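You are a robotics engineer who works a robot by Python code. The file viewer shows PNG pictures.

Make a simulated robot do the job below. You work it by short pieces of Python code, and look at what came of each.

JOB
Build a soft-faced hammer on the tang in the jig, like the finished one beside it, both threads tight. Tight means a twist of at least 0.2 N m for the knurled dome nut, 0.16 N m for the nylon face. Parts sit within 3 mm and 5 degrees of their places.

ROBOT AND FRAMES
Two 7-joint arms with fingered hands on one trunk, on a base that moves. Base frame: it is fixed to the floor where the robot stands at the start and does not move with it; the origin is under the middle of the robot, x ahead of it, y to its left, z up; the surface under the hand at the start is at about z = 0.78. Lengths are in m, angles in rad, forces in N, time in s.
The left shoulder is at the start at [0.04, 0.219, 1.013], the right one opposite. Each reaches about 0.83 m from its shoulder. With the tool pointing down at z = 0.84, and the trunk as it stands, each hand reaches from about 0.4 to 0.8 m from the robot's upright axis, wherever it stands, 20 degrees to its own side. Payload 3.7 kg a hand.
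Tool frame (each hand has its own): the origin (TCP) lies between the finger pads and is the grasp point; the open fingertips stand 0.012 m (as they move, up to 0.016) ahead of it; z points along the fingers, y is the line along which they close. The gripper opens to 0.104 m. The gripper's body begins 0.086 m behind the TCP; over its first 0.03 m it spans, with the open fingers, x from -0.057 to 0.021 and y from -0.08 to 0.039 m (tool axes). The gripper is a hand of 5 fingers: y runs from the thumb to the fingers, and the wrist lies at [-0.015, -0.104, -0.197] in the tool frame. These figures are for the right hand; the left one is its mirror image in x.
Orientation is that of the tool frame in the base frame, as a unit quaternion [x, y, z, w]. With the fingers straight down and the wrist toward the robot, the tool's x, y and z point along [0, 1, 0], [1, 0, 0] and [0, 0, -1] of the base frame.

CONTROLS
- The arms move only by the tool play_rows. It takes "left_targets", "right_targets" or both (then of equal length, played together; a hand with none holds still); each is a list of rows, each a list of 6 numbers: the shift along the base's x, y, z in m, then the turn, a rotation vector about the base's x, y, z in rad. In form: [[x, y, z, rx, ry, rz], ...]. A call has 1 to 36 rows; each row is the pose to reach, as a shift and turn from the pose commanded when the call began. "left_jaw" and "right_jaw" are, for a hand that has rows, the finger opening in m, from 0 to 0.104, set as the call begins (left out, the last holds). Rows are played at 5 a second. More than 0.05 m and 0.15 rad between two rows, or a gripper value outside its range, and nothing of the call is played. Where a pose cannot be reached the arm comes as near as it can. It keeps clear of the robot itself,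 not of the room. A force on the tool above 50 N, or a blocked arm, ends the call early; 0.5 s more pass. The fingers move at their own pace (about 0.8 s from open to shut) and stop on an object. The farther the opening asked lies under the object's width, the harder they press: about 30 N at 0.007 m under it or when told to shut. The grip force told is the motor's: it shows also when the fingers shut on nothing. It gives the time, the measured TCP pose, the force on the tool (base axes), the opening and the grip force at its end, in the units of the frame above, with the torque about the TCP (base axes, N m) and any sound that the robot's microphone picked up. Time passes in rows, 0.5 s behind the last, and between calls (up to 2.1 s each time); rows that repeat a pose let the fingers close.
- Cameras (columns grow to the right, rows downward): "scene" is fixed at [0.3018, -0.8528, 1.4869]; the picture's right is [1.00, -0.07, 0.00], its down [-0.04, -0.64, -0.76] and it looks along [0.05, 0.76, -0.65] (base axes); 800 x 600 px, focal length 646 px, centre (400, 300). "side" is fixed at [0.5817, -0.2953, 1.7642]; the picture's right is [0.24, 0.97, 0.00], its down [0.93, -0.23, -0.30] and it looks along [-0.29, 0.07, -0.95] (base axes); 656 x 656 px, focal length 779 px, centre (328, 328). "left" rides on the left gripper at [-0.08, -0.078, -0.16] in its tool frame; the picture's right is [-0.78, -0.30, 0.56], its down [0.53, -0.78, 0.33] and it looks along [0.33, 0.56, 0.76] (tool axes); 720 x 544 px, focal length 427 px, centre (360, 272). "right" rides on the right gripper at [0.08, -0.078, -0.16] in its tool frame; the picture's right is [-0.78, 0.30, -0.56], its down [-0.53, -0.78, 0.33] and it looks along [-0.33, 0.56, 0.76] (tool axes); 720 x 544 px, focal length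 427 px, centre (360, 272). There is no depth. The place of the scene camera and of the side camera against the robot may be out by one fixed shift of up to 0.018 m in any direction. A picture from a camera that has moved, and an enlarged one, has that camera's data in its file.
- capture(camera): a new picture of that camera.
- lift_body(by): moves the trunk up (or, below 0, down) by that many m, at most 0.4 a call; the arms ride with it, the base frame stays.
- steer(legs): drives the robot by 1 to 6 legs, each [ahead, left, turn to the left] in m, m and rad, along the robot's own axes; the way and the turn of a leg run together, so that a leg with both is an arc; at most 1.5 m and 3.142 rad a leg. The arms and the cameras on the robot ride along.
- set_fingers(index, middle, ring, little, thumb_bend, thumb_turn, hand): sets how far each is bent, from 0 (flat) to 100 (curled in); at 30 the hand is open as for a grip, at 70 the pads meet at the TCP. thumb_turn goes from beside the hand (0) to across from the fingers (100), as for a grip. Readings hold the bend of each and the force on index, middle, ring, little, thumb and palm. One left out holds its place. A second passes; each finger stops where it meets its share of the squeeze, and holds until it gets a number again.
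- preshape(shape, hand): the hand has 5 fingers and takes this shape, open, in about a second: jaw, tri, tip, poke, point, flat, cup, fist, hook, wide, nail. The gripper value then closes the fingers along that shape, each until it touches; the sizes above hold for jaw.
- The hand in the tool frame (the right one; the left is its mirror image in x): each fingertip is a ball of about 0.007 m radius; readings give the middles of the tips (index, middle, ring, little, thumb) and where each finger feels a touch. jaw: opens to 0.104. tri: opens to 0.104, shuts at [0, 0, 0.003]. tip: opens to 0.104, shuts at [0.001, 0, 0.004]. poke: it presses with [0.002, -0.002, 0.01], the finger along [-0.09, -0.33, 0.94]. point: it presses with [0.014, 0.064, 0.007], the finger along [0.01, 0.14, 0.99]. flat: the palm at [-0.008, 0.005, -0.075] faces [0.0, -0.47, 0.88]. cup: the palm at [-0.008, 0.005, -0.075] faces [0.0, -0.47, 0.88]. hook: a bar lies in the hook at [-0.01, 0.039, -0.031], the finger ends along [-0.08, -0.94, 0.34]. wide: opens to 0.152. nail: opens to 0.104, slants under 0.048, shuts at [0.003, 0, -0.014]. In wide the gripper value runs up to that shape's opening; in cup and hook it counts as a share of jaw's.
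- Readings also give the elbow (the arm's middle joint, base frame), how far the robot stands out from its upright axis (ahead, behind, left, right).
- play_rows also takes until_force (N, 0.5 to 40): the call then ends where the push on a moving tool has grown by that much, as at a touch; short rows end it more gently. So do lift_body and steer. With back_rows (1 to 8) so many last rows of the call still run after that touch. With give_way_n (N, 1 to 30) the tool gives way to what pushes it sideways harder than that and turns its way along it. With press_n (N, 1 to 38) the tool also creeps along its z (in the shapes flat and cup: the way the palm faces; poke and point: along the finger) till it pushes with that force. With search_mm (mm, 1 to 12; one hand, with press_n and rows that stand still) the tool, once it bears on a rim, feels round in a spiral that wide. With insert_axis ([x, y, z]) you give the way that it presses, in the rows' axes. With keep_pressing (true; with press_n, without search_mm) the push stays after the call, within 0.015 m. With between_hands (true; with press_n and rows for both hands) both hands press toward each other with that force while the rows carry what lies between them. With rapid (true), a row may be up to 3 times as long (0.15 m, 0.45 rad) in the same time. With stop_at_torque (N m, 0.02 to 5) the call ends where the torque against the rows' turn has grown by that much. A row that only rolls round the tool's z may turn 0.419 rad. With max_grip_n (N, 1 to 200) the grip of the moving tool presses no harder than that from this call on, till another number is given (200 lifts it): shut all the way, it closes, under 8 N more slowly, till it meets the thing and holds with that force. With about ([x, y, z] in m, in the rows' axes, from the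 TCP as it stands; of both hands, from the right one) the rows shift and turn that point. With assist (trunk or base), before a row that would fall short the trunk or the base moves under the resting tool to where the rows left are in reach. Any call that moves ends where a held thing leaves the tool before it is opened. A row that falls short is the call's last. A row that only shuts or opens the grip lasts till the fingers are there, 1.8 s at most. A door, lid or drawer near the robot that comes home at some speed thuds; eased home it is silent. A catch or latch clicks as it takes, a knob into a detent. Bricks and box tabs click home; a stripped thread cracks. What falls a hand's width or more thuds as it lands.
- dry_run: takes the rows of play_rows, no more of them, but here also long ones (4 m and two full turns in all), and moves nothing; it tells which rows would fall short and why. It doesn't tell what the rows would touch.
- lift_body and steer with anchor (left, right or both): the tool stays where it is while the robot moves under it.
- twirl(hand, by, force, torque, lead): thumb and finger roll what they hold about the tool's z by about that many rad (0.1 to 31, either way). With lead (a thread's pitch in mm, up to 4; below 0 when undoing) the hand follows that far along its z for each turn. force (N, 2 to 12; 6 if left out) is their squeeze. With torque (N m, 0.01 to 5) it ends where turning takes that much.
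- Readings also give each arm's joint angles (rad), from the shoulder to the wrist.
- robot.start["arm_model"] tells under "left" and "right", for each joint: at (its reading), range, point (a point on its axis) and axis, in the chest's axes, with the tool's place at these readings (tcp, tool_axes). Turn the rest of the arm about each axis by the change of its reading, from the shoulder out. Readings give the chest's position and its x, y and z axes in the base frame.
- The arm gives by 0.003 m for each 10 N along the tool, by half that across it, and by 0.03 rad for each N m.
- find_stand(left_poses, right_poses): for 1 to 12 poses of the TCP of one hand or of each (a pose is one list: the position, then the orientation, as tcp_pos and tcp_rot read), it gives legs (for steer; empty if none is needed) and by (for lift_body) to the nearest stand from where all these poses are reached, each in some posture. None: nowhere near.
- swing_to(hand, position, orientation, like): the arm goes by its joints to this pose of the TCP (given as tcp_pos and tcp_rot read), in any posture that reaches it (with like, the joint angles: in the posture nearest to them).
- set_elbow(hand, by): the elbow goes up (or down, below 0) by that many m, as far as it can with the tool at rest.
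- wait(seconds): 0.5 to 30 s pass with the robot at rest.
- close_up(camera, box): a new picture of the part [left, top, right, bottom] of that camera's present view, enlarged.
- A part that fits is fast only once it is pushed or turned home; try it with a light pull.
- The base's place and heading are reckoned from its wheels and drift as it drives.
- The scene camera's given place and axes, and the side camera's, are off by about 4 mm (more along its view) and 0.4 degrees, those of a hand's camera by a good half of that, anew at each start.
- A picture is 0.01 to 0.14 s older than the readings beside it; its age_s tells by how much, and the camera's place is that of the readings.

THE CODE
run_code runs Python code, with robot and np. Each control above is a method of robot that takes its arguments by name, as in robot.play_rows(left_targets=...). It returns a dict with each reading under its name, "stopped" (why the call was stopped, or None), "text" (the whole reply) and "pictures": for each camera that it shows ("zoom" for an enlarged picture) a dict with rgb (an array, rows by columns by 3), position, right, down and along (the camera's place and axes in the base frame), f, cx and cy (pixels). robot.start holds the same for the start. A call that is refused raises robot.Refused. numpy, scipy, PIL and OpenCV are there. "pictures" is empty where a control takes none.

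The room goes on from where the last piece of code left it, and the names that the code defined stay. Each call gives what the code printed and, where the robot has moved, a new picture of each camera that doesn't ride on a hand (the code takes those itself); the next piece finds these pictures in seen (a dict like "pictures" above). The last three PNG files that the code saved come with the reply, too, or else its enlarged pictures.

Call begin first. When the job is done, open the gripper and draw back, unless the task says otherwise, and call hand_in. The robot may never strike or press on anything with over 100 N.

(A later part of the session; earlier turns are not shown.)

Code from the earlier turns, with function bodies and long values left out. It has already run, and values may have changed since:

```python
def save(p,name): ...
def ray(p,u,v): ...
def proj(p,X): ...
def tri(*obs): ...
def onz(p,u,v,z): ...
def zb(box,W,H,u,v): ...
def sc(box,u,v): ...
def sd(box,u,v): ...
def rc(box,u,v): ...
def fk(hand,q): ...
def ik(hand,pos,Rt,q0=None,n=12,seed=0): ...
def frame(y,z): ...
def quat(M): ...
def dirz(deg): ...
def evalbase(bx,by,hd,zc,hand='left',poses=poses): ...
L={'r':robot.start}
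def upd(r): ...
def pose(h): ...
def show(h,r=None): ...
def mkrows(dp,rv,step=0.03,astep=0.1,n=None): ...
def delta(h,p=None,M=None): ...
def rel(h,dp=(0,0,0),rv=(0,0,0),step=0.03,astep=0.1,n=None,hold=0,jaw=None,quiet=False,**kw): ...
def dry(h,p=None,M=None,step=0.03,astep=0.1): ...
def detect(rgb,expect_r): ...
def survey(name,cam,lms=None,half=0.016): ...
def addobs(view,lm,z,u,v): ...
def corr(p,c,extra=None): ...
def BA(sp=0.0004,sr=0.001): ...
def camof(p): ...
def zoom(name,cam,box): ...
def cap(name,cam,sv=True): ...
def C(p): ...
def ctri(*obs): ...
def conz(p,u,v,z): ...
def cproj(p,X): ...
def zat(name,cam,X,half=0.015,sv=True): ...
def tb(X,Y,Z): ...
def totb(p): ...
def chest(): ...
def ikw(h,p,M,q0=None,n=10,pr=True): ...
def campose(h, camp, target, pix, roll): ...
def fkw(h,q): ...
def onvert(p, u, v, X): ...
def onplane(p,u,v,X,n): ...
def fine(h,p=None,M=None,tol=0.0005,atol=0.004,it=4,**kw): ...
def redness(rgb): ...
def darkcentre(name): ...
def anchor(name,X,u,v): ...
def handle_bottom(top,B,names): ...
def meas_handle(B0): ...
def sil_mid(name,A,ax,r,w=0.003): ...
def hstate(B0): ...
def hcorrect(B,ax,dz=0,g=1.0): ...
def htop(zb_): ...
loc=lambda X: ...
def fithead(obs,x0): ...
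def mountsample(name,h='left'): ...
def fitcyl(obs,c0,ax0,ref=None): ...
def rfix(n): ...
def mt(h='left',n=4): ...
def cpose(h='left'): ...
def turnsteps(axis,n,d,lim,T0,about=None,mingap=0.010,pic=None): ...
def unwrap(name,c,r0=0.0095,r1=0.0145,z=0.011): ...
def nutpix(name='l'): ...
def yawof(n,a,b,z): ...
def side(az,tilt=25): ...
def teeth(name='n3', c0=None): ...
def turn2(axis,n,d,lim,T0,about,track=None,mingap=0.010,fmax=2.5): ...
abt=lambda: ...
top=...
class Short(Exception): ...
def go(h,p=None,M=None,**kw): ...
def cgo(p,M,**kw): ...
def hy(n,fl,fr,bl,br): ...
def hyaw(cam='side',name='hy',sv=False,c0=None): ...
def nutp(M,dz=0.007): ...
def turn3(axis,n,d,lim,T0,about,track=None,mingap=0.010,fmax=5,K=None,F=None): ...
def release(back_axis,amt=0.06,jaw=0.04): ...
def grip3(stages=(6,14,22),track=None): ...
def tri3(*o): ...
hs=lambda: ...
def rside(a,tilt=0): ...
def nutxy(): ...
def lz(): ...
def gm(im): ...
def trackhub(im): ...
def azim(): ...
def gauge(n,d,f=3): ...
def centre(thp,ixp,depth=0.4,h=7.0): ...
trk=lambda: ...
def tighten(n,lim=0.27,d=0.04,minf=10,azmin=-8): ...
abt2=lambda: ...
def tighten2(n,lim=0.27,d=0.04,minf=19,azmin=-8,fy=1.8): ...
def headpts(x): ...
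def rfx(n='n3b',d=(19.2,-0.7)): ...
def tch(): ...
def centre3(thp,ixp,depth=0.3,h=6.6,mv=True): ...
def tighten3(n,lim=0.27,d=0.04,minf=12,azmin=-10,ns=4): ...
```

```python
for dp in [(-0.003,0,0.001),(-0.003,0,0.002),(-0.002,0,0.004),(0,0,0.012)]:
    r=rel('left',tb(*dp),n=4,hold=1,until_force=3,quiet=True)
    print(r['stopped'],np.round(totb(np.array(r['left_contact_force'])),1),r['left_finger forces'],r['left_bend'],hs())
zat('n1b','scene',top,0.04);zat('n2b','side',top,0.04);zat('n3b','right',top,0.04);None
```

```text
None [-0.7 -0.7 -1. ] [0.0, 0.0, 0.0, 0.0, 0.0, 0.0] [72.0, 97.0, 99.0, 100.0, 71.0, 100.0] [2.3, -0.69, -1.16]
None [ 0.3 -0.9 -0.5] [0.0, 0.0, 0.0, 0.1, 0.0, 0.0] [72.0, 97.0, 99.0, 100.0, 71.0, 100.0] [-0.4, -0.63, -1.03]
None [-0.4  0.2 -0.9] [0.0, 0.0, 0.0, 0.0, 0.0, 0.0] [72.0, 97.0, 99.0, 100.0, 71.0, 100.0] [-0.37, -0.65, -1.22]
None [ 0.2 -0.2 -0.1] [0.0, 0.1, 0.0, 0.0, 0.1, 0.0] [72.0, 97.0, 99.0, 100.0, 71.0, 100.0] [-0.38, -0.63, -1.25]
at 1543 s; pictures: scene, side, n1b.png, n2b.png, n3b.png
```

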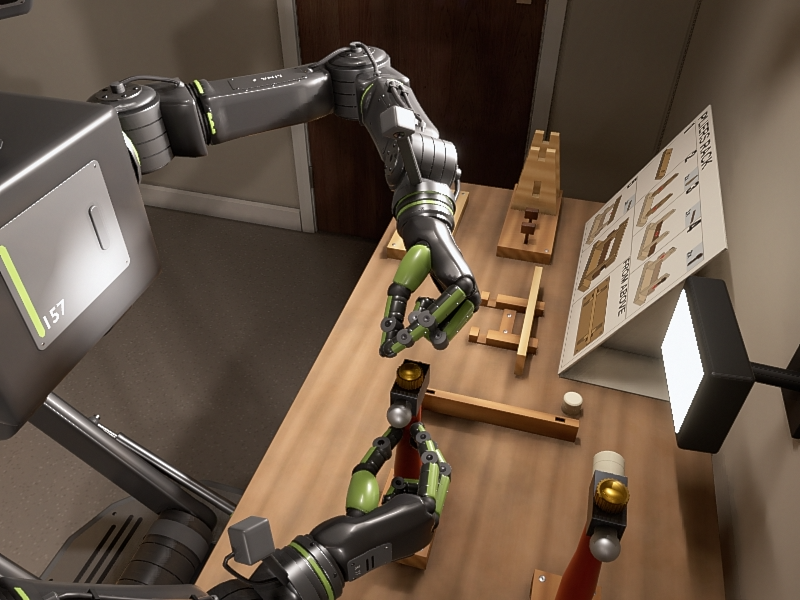

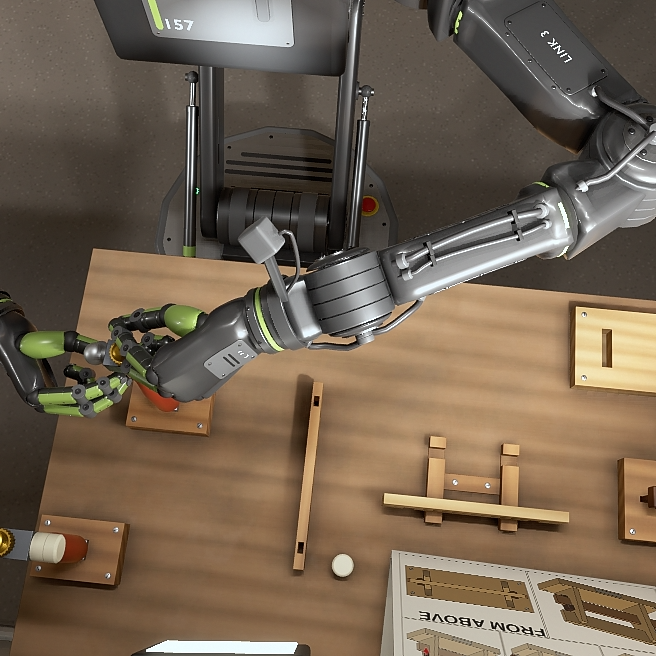

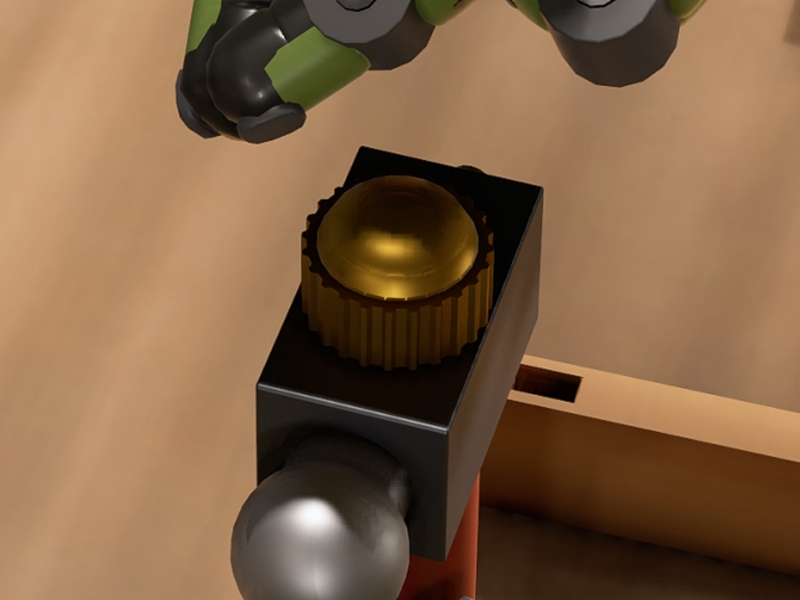

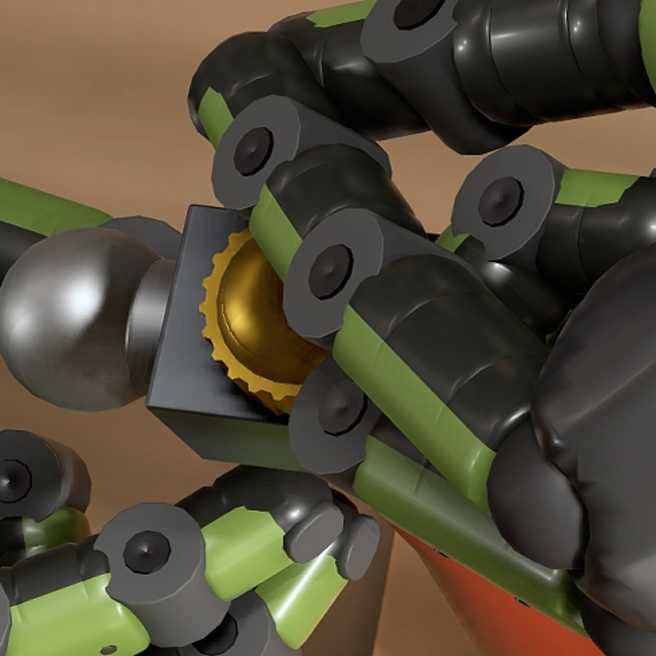

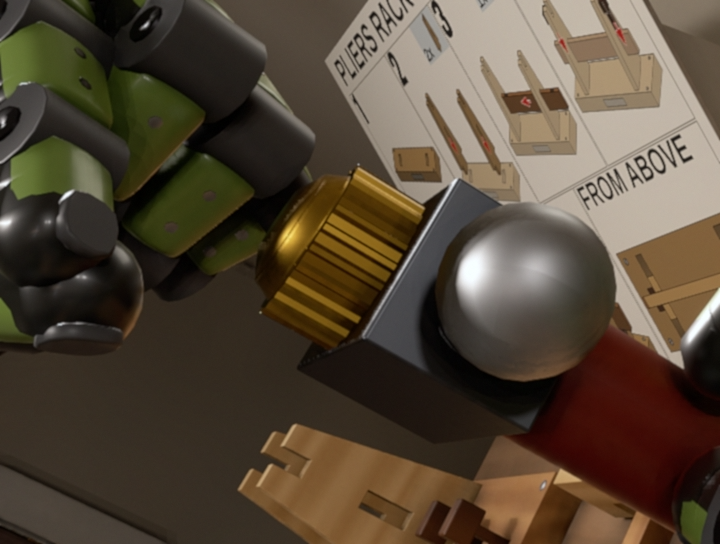

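```python
rel('left',tb(0,0,0.012),n=3,hold=1,until_force=3)
rel('left',hold=5,n=1,jaw=0.037,max_grip_n=6)
M=side(18)
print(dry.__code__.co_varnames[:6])
r=go('left',nutp(side(0))+[0,0,0.035],side(0),astep=0.05,hold=1)
r=go('left',nutp(M)+[0,0,0.03],M,astep=0.06,hold=1)
print(azim(),teeth(),hs())
zat('n1b','scene',top,0.04);zat('n2b','side',top,0.04);zat('n3b','right',top,0.04);None
```

```text
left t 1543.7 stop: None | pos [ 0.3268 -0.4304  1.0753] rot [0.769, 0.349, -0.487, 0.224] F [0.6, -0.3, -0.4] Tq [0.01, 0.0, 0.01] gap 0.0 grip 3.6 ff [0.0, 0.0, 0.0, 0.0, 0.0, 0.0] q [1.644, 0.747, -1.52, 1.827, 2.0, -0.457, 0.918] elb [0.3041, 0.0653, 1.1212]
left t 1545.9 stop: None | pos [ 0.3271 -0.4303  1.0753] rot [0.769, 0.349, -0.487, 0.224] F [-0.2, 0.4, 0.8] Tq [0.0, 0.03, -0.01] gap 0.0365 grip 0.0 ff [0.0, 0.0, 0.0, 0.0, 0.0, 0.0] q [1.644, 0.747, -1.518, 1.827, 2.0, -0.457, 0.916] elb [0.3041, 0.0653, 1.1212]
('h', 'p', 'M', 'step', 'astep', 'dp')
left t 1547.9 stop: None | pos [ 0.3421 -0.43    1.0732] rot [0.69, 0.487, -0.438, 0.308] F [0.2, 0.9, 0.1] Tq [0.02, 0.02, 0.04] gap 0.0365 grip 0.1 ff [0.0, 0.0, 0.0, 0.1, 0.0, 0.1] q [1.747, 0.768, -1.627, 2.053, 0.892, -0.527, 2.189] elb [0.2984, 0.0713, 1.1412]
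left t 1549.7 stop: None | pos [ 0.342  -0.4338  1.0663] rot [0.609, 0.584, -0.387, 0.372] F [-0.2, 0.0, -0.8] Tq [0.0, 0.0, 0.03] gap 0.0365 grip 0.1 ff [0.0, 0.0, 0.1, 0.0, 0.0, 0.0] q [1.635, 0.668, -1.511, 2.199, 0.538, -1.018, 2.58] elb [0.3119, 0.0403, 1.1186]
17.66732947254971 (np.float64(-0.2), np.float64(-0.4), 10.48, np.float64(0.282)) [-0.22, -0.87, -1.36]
at 1550 s; pictures: scene, side, n1b.png, n2b.png, n3b.png
```

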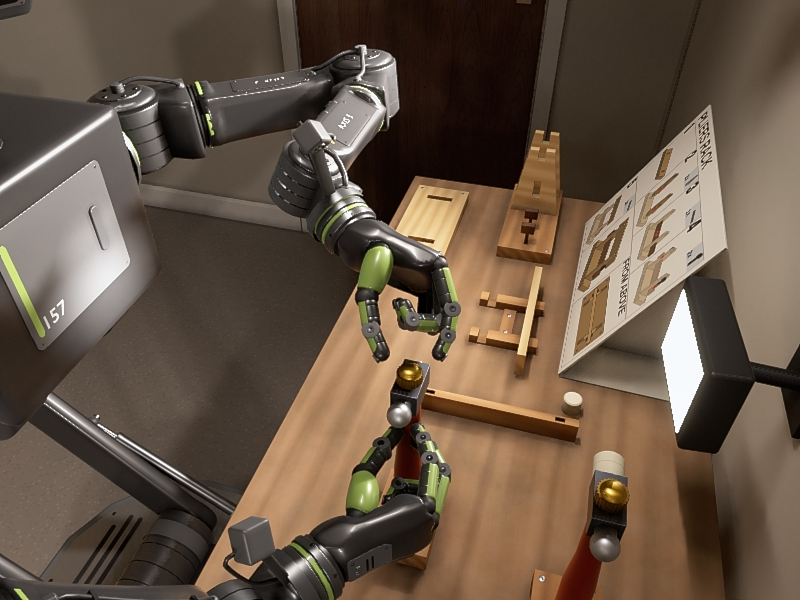

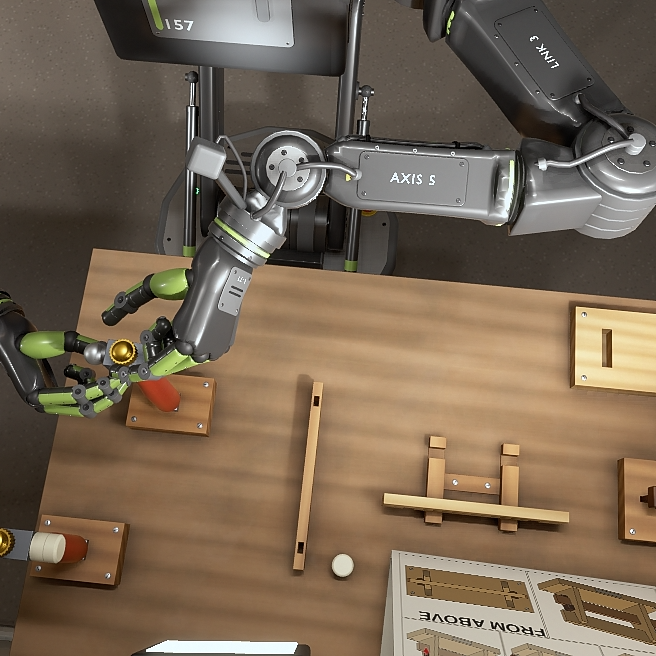

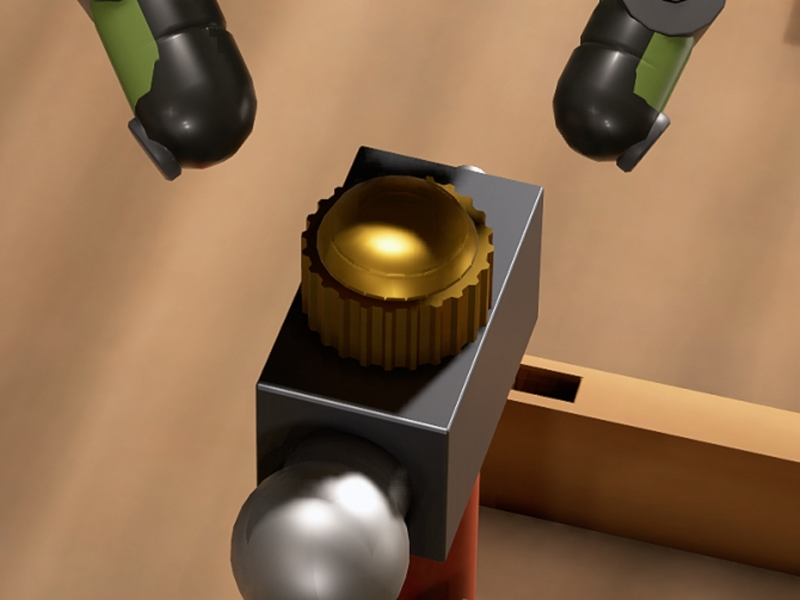

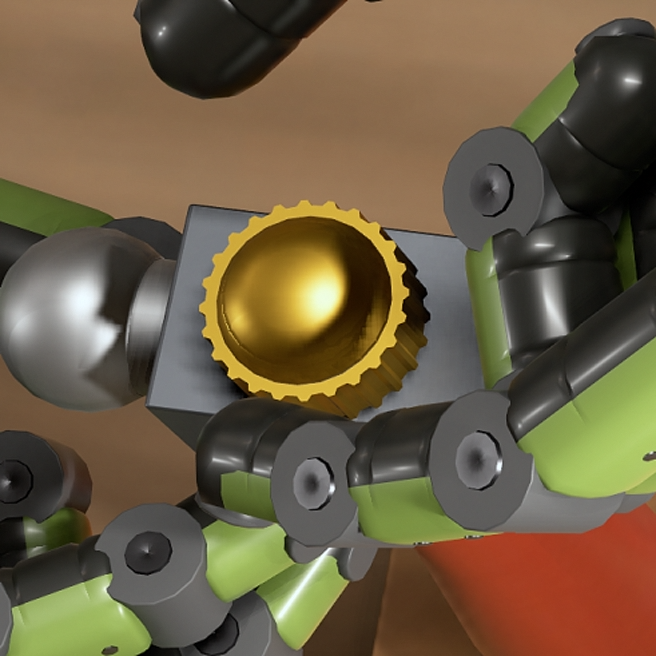

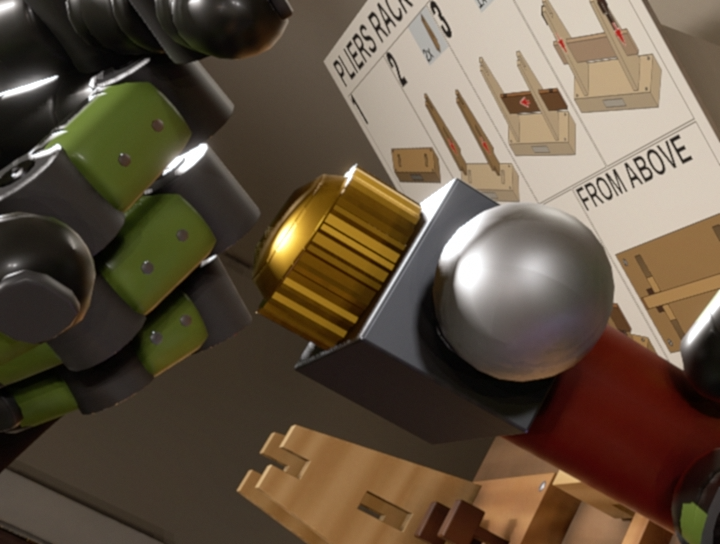

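```python
M=side(19)
r=go('left',nutp(M)+[0,0,0.010],M,step=0.006,until_force=2,hold=1)
r=go('left',nutp(M)+[0,0,0.001],M,step=0.003,until_force=2,hold=1)
print(azim(),teeth(),hs())
zat('n1b','scene',top,0.04);zat('n2b','side',top,0.04);zat('n3b','right',top,0.04);None
```

```text
left t 1550.8 stop: None | pos [ 0.3431 -0.4309  1.0472] rot [0.599, 0.591, -0.386, 0.378] F [-0.9, 0.7, -0.3] Tq [0.02, -0.01, 0.0] gap 0.0365 grip 0.1 ff [0.0, 0.0, 0.1, 0.0, 0.1, 0.0] q [1.574, 0.667, -1.52, 2.218, 0.454, -1.051, 2.62] elb [0.3135, 0.0427, 1.104]
left t 1552.0 stop: None | pos [ 0.3428 -0.4321  1.038 ] rot [0.602, 0.592, -0.381, 0.377] F [0.1, -0.3, -1.0] Tq [-0.01, 0.01, -0.03] gap 0.0365 grip 0.0 ff [0.0, 0.0, 0.0, 0.0, 0.0, 0.1] q [1.567, 0.661, -1.548, 2.218, 0.417, -1.051, 2.634] elb [0.3134, 0.0405, 1.1014]
19.21779747741012 (np.float64(-0.2), np.float64(-0.4), 10.49, np.float64(0.281)) [-0.16, -0.69, -1.53]
at 1552 s; pictures: scene, side, n1b.png, n2b.png, n3b.png
```

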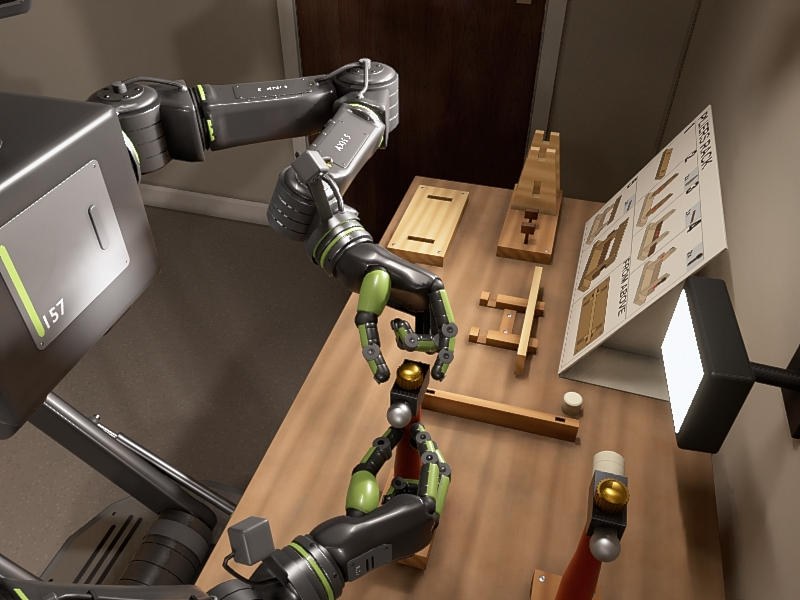

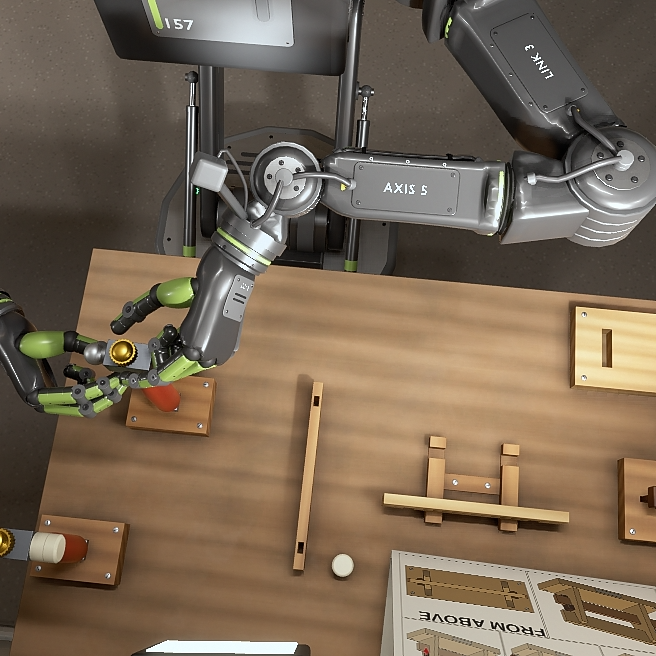

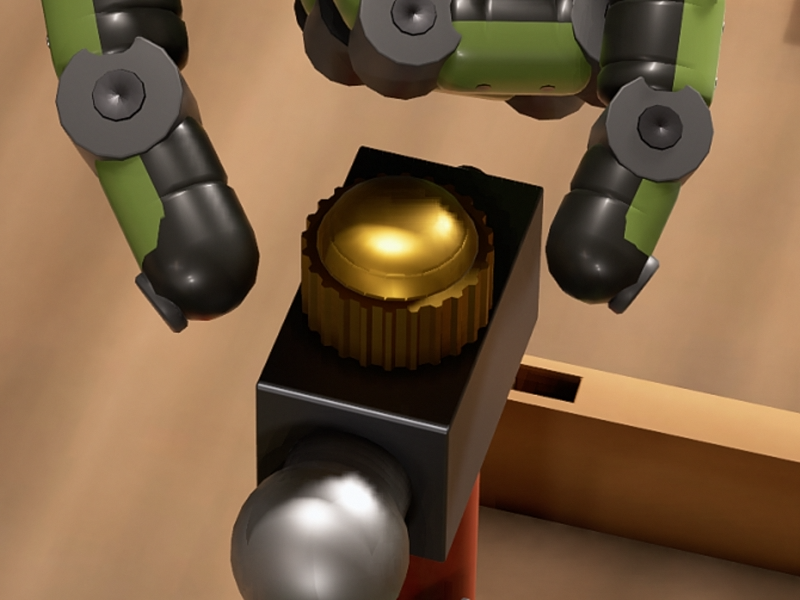

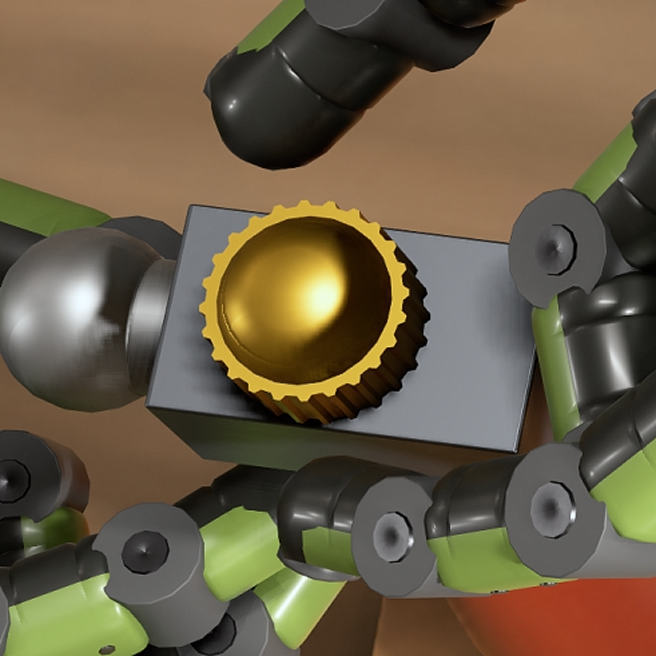

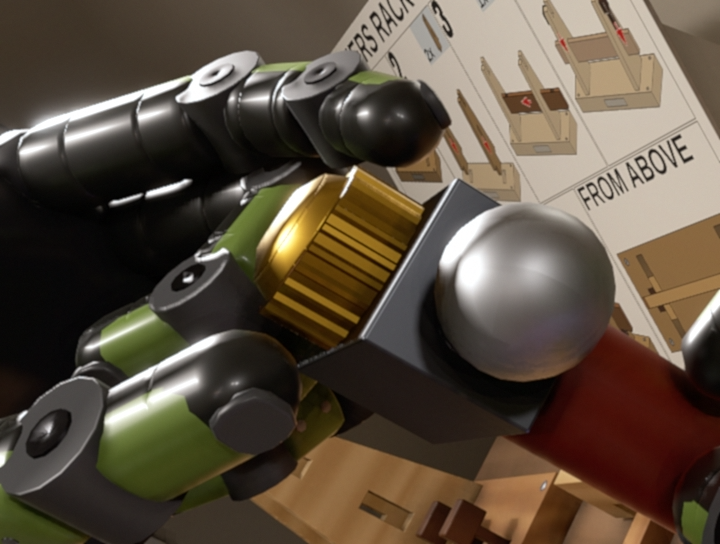

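```python
centre3((202,263,270,111,243,388),(598,252,332,511,396,121),depth=0.3,h=6.5)
zat('n1b','scene',top,0.04);zat('n2b','side',top,0.04);zat('n3b','right',top,0.04);print(L['r']['chest position'])
```

```text
[-24.2  -9.3   8.2] [24.6  7.1  8.8] [ 0.2 -1.1  8.5] move [ 0.5  0.7 -2. ]
[-0.1027, -0.2358, 1.1027]
at 1553 s; pictures: scene, side, n1b.png, n2b.png, n3b.png
```

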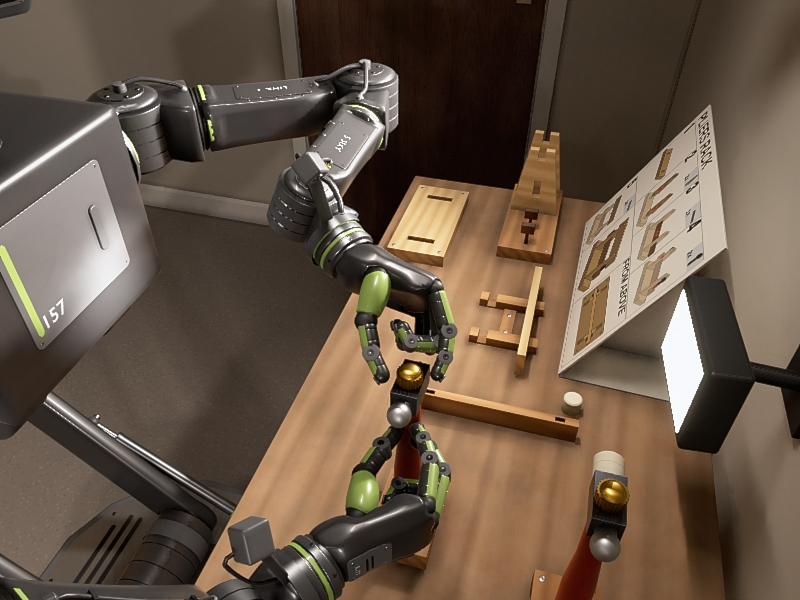

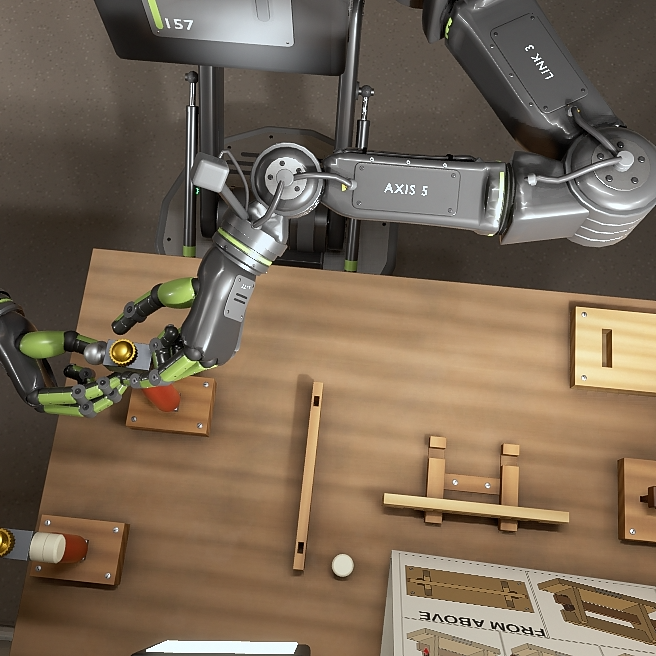

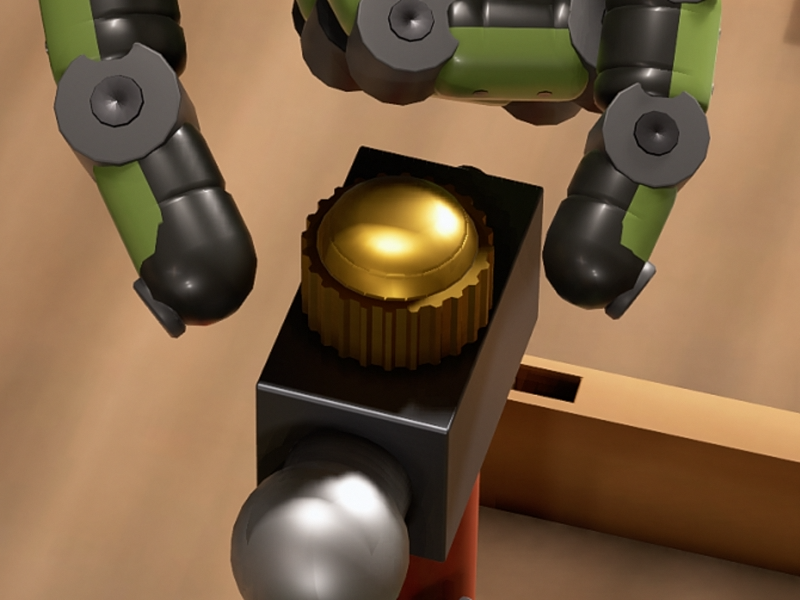

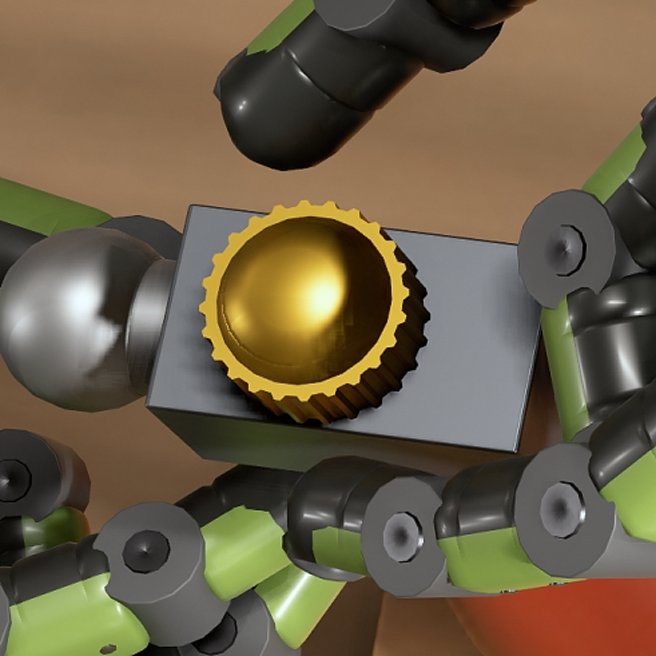

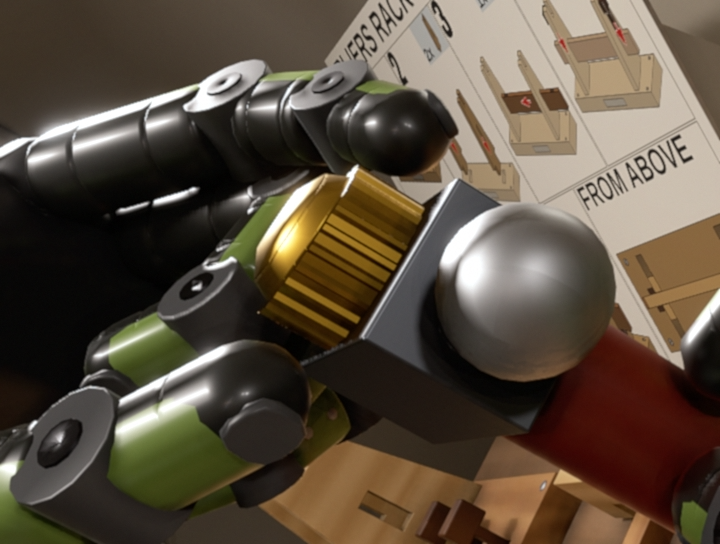

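```python
centre3((200,268,279,111,253,398),(595,258,340,511,403,130),depth=0.3,h=6.5)
zat('n1b','scene',top,0.04);zat('n2b','side',top,0.04);zat('n3b','right',top,0.04);print(L['r']['chest position'],azim())
```

```text
[-24.7  -8.7   6.5] [24.2  7.6  7.2] [-0.3 -0.6  6.8] move [ 1.   0.2 -0.3]
[-0.1027, -0.2357, 1.1026] 19.21779747741012
at 1554 s; pictures: scene, side, n1b.png, n2b.png, n3b.png
```

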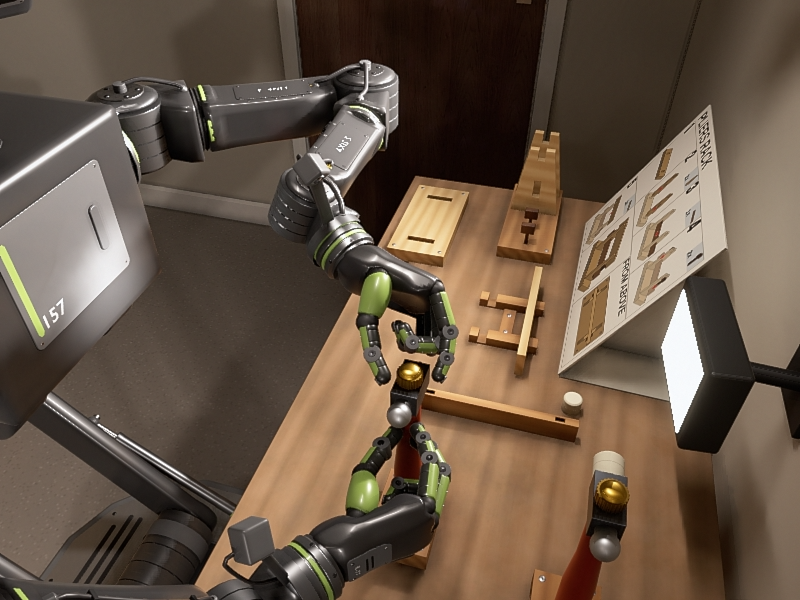

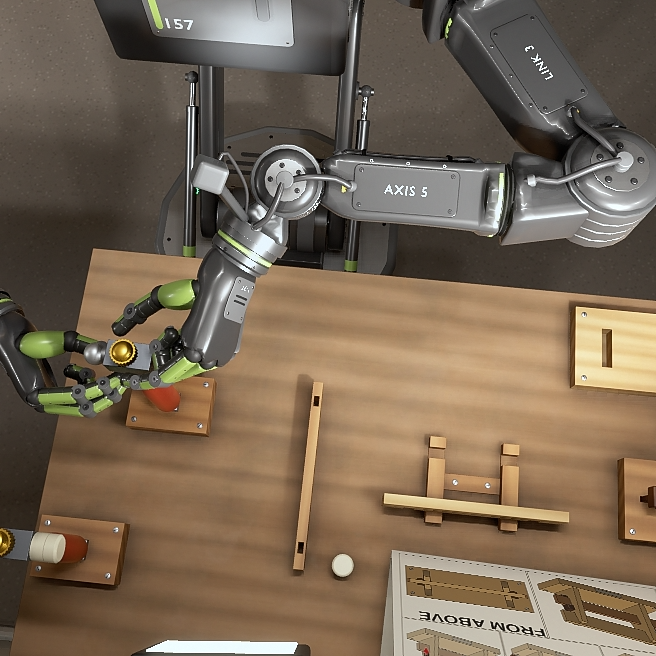

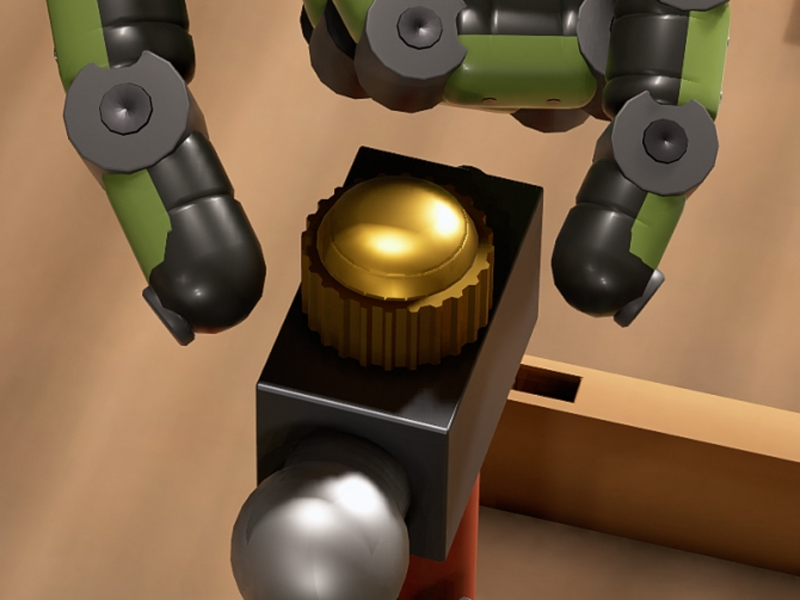

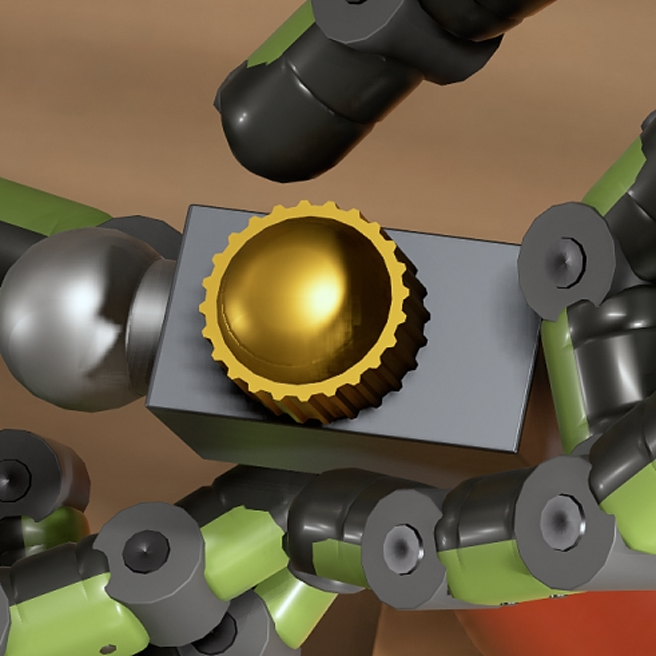

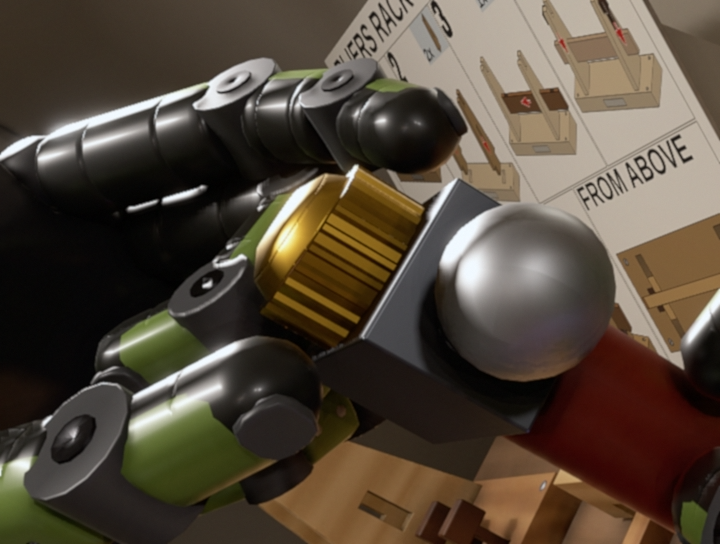

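```python
centre3((209,275,281,123,262,395),(604,266,341,523,413,128),depth=0.3,h=6.5,mv=False)
T0,F0=mt(n=8);print(T0,F0)
ok=grip3((6,13,20),track=lambda:([float(x) for x in teeth()[:3]],hs(),tch()));print(ok)
zat('n1b','scene',top,0.04);zat('n2b','side',top,0.04);zat('n3b','right',top,0.04);print(L['r']['chest position'],azim())
```

```text
[-23.6  -8.6   5.5] [25.4  7.6  6. ] [ 0.9 -0.5  5.8] move [-0.1  0.1  0.7]
[ 0.     -0.0012 -0.0025] [-0.0188  0.095  -0.06  ]
6 None [ 0.02  -0.009  0.017] [-0.  -0.2  0.1] 0.0208 [5.0, 0.0, 0.0, 0.0, 5.4, 0.0] [[-0.1, 16.8, 3.2], [0.0, -18.5, 3.0]] ([0.6, 0.2, 10.2], [0.66, -0.23, -1.91], [[0.1, -5.5, 0.8], [-0.5, 6.0, 0.2]])
13 None [0.01  0.021 0.028] [-0.1 -0.5 -0.2] 0.0199 [11.7, 0.0, 0.1, 0.1, 12.1, 0.0] [[-0.8, 16.0, 3.4], [0.0, -18.5, 3.0]] ([0.8, 0.0, 9.99], [0.82, -0.26, -2.06], [[-0.1, -4.1, 0.6], [-0.5, 6.3, -1.1]])
20 None [ 0.025 -0.029 -0.002] [-0.2  0.   0.1] 0.0173 [19.2, 0.0, 0.1, 0.0, 19.2, 0.1] [[-0.8, 16.0, 3.4], [-0.7, -17.1, 3.4]] ([1.2, 0.0, 8.46], [0.99, -0.34, -3.37], [[-0.4, -3.2, 0.2], [-0.1, 4.7, -0.5]])
True
[-0.1026, -0.2358, 1.1026] 19.245257596651225
at 1569 s; pictures: scene, side, n1b.png, n2b.png, n3b.png
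```

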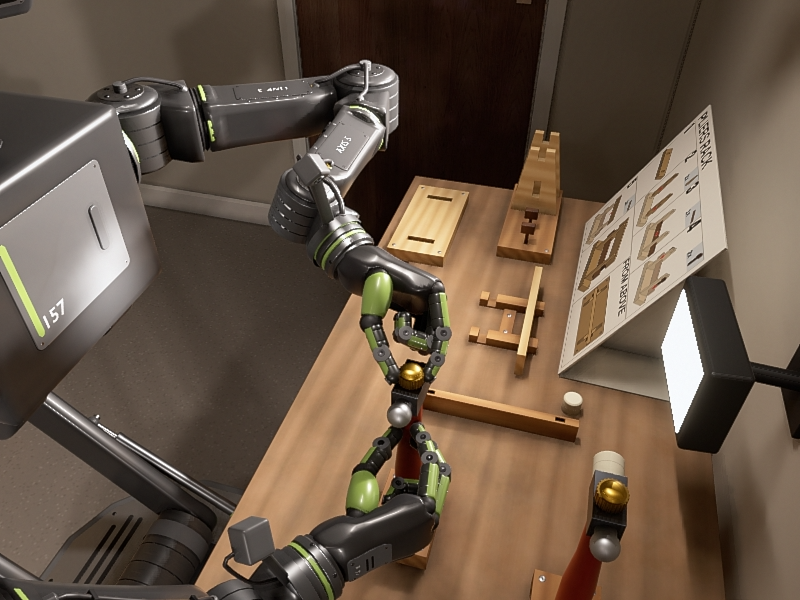

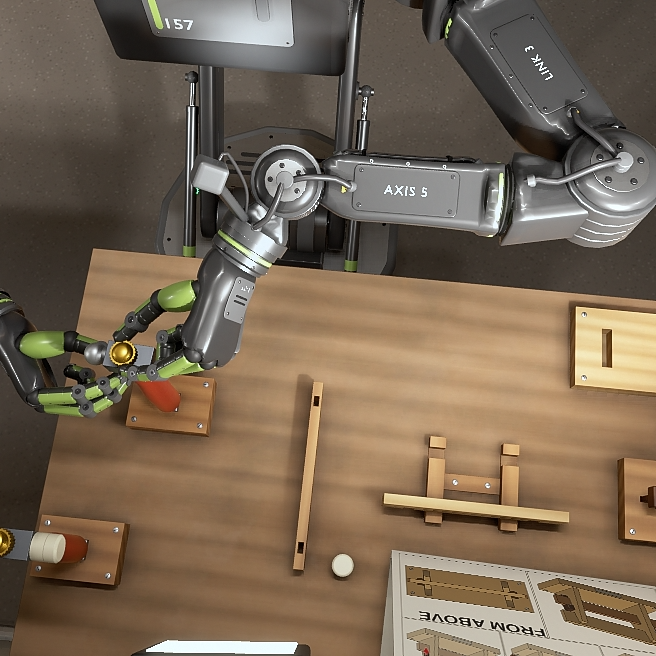

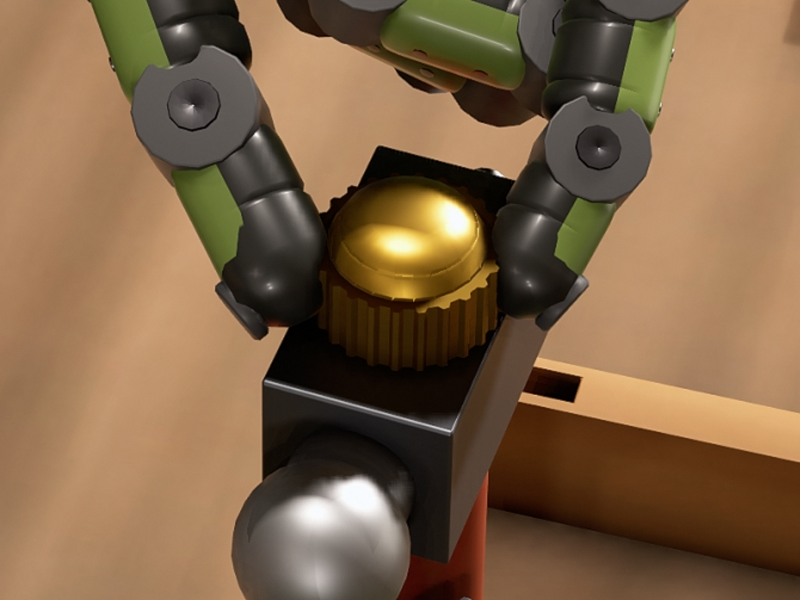

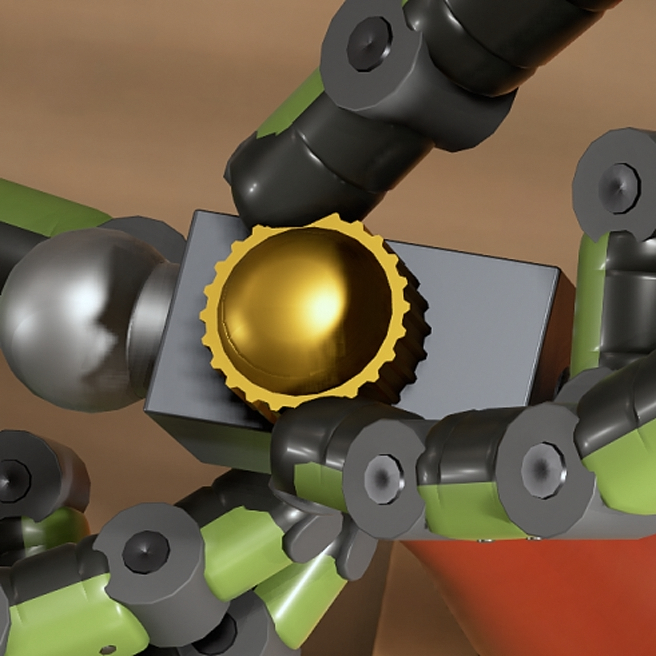

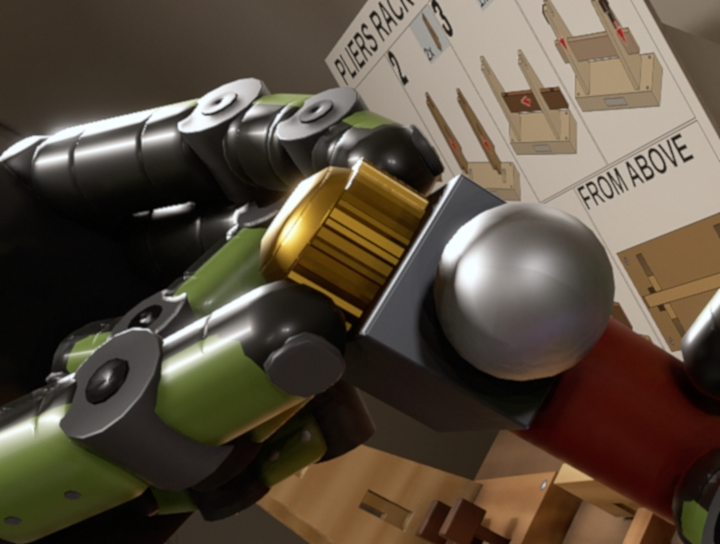

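```python
tighten3(5,lim=0.265,d=0.04,minf=12,azmin=-12,ns=3)
zat('n1b','scene',top,0.04);zat('n2b','side',top,0.04);zat('n3b','right',top,0.04);None
```

```text
az 17.0 None twist 0.046 F [-0.1  0.   0.2] 19.0 19.1 [[-0.8, 16.0, 3.4], [-0.7, -17.1, 3.4]] [1.2, 0.2, 7.99] -4.04 [[-0.5, -3.6, 1.0], [-0.5, 5.0, -0.7]] 1.1026
az 14.5 None twist 0.107 F [-0.3 -0.2  0.1] 19.1 19.3 [[-0.5, 14.7, 4.3], [-0.7, -17.1, 3.4]] [1.0, 0.0, 7.8] -3.99 [[-1.1, -2.9, -0.6], [-0.3, 4.2, -1.0]] 1.1026
az 12.4 None twist 0.153 F [-0.1 -0.1  0. ] 19.3 19.4 [[-0.5, 14.7, 4.3], [-0.8, -17.1, 3.0]] [0.8, 0.0, 7.43] -4.27 [[-0.6, -2.3, 0.4], [-0.7, 3.9, -1.2]] 1.1026
az 10.2 None twist 0.163 F [-0.3  0.2 -1. ] 19.6 19.6 [[-0.5, 14.7, 4.3], [-0.8, -17.1, 3.0]] [0.4, 0.0, 6.56] -4.85 [[-0.2, -4.5, -0.1], [0.0, 3.6, -1.3]] 1.1027
az 8.0 None twist 0.187 F [-0.2  0.2 -0.7] 19.7 20.0 [[-0.5, 14.7, 4.3], [-1.3, -17.8, 3.8]] [0.8, -0.2, 5.21] -5.37 [[-1.1, -3.1, -0.1], [0.4, 4.2, -1.4]] 1.1027
at 1580 s; pictures: scene, side, n1b.png, n2b.png, n3b.png
```

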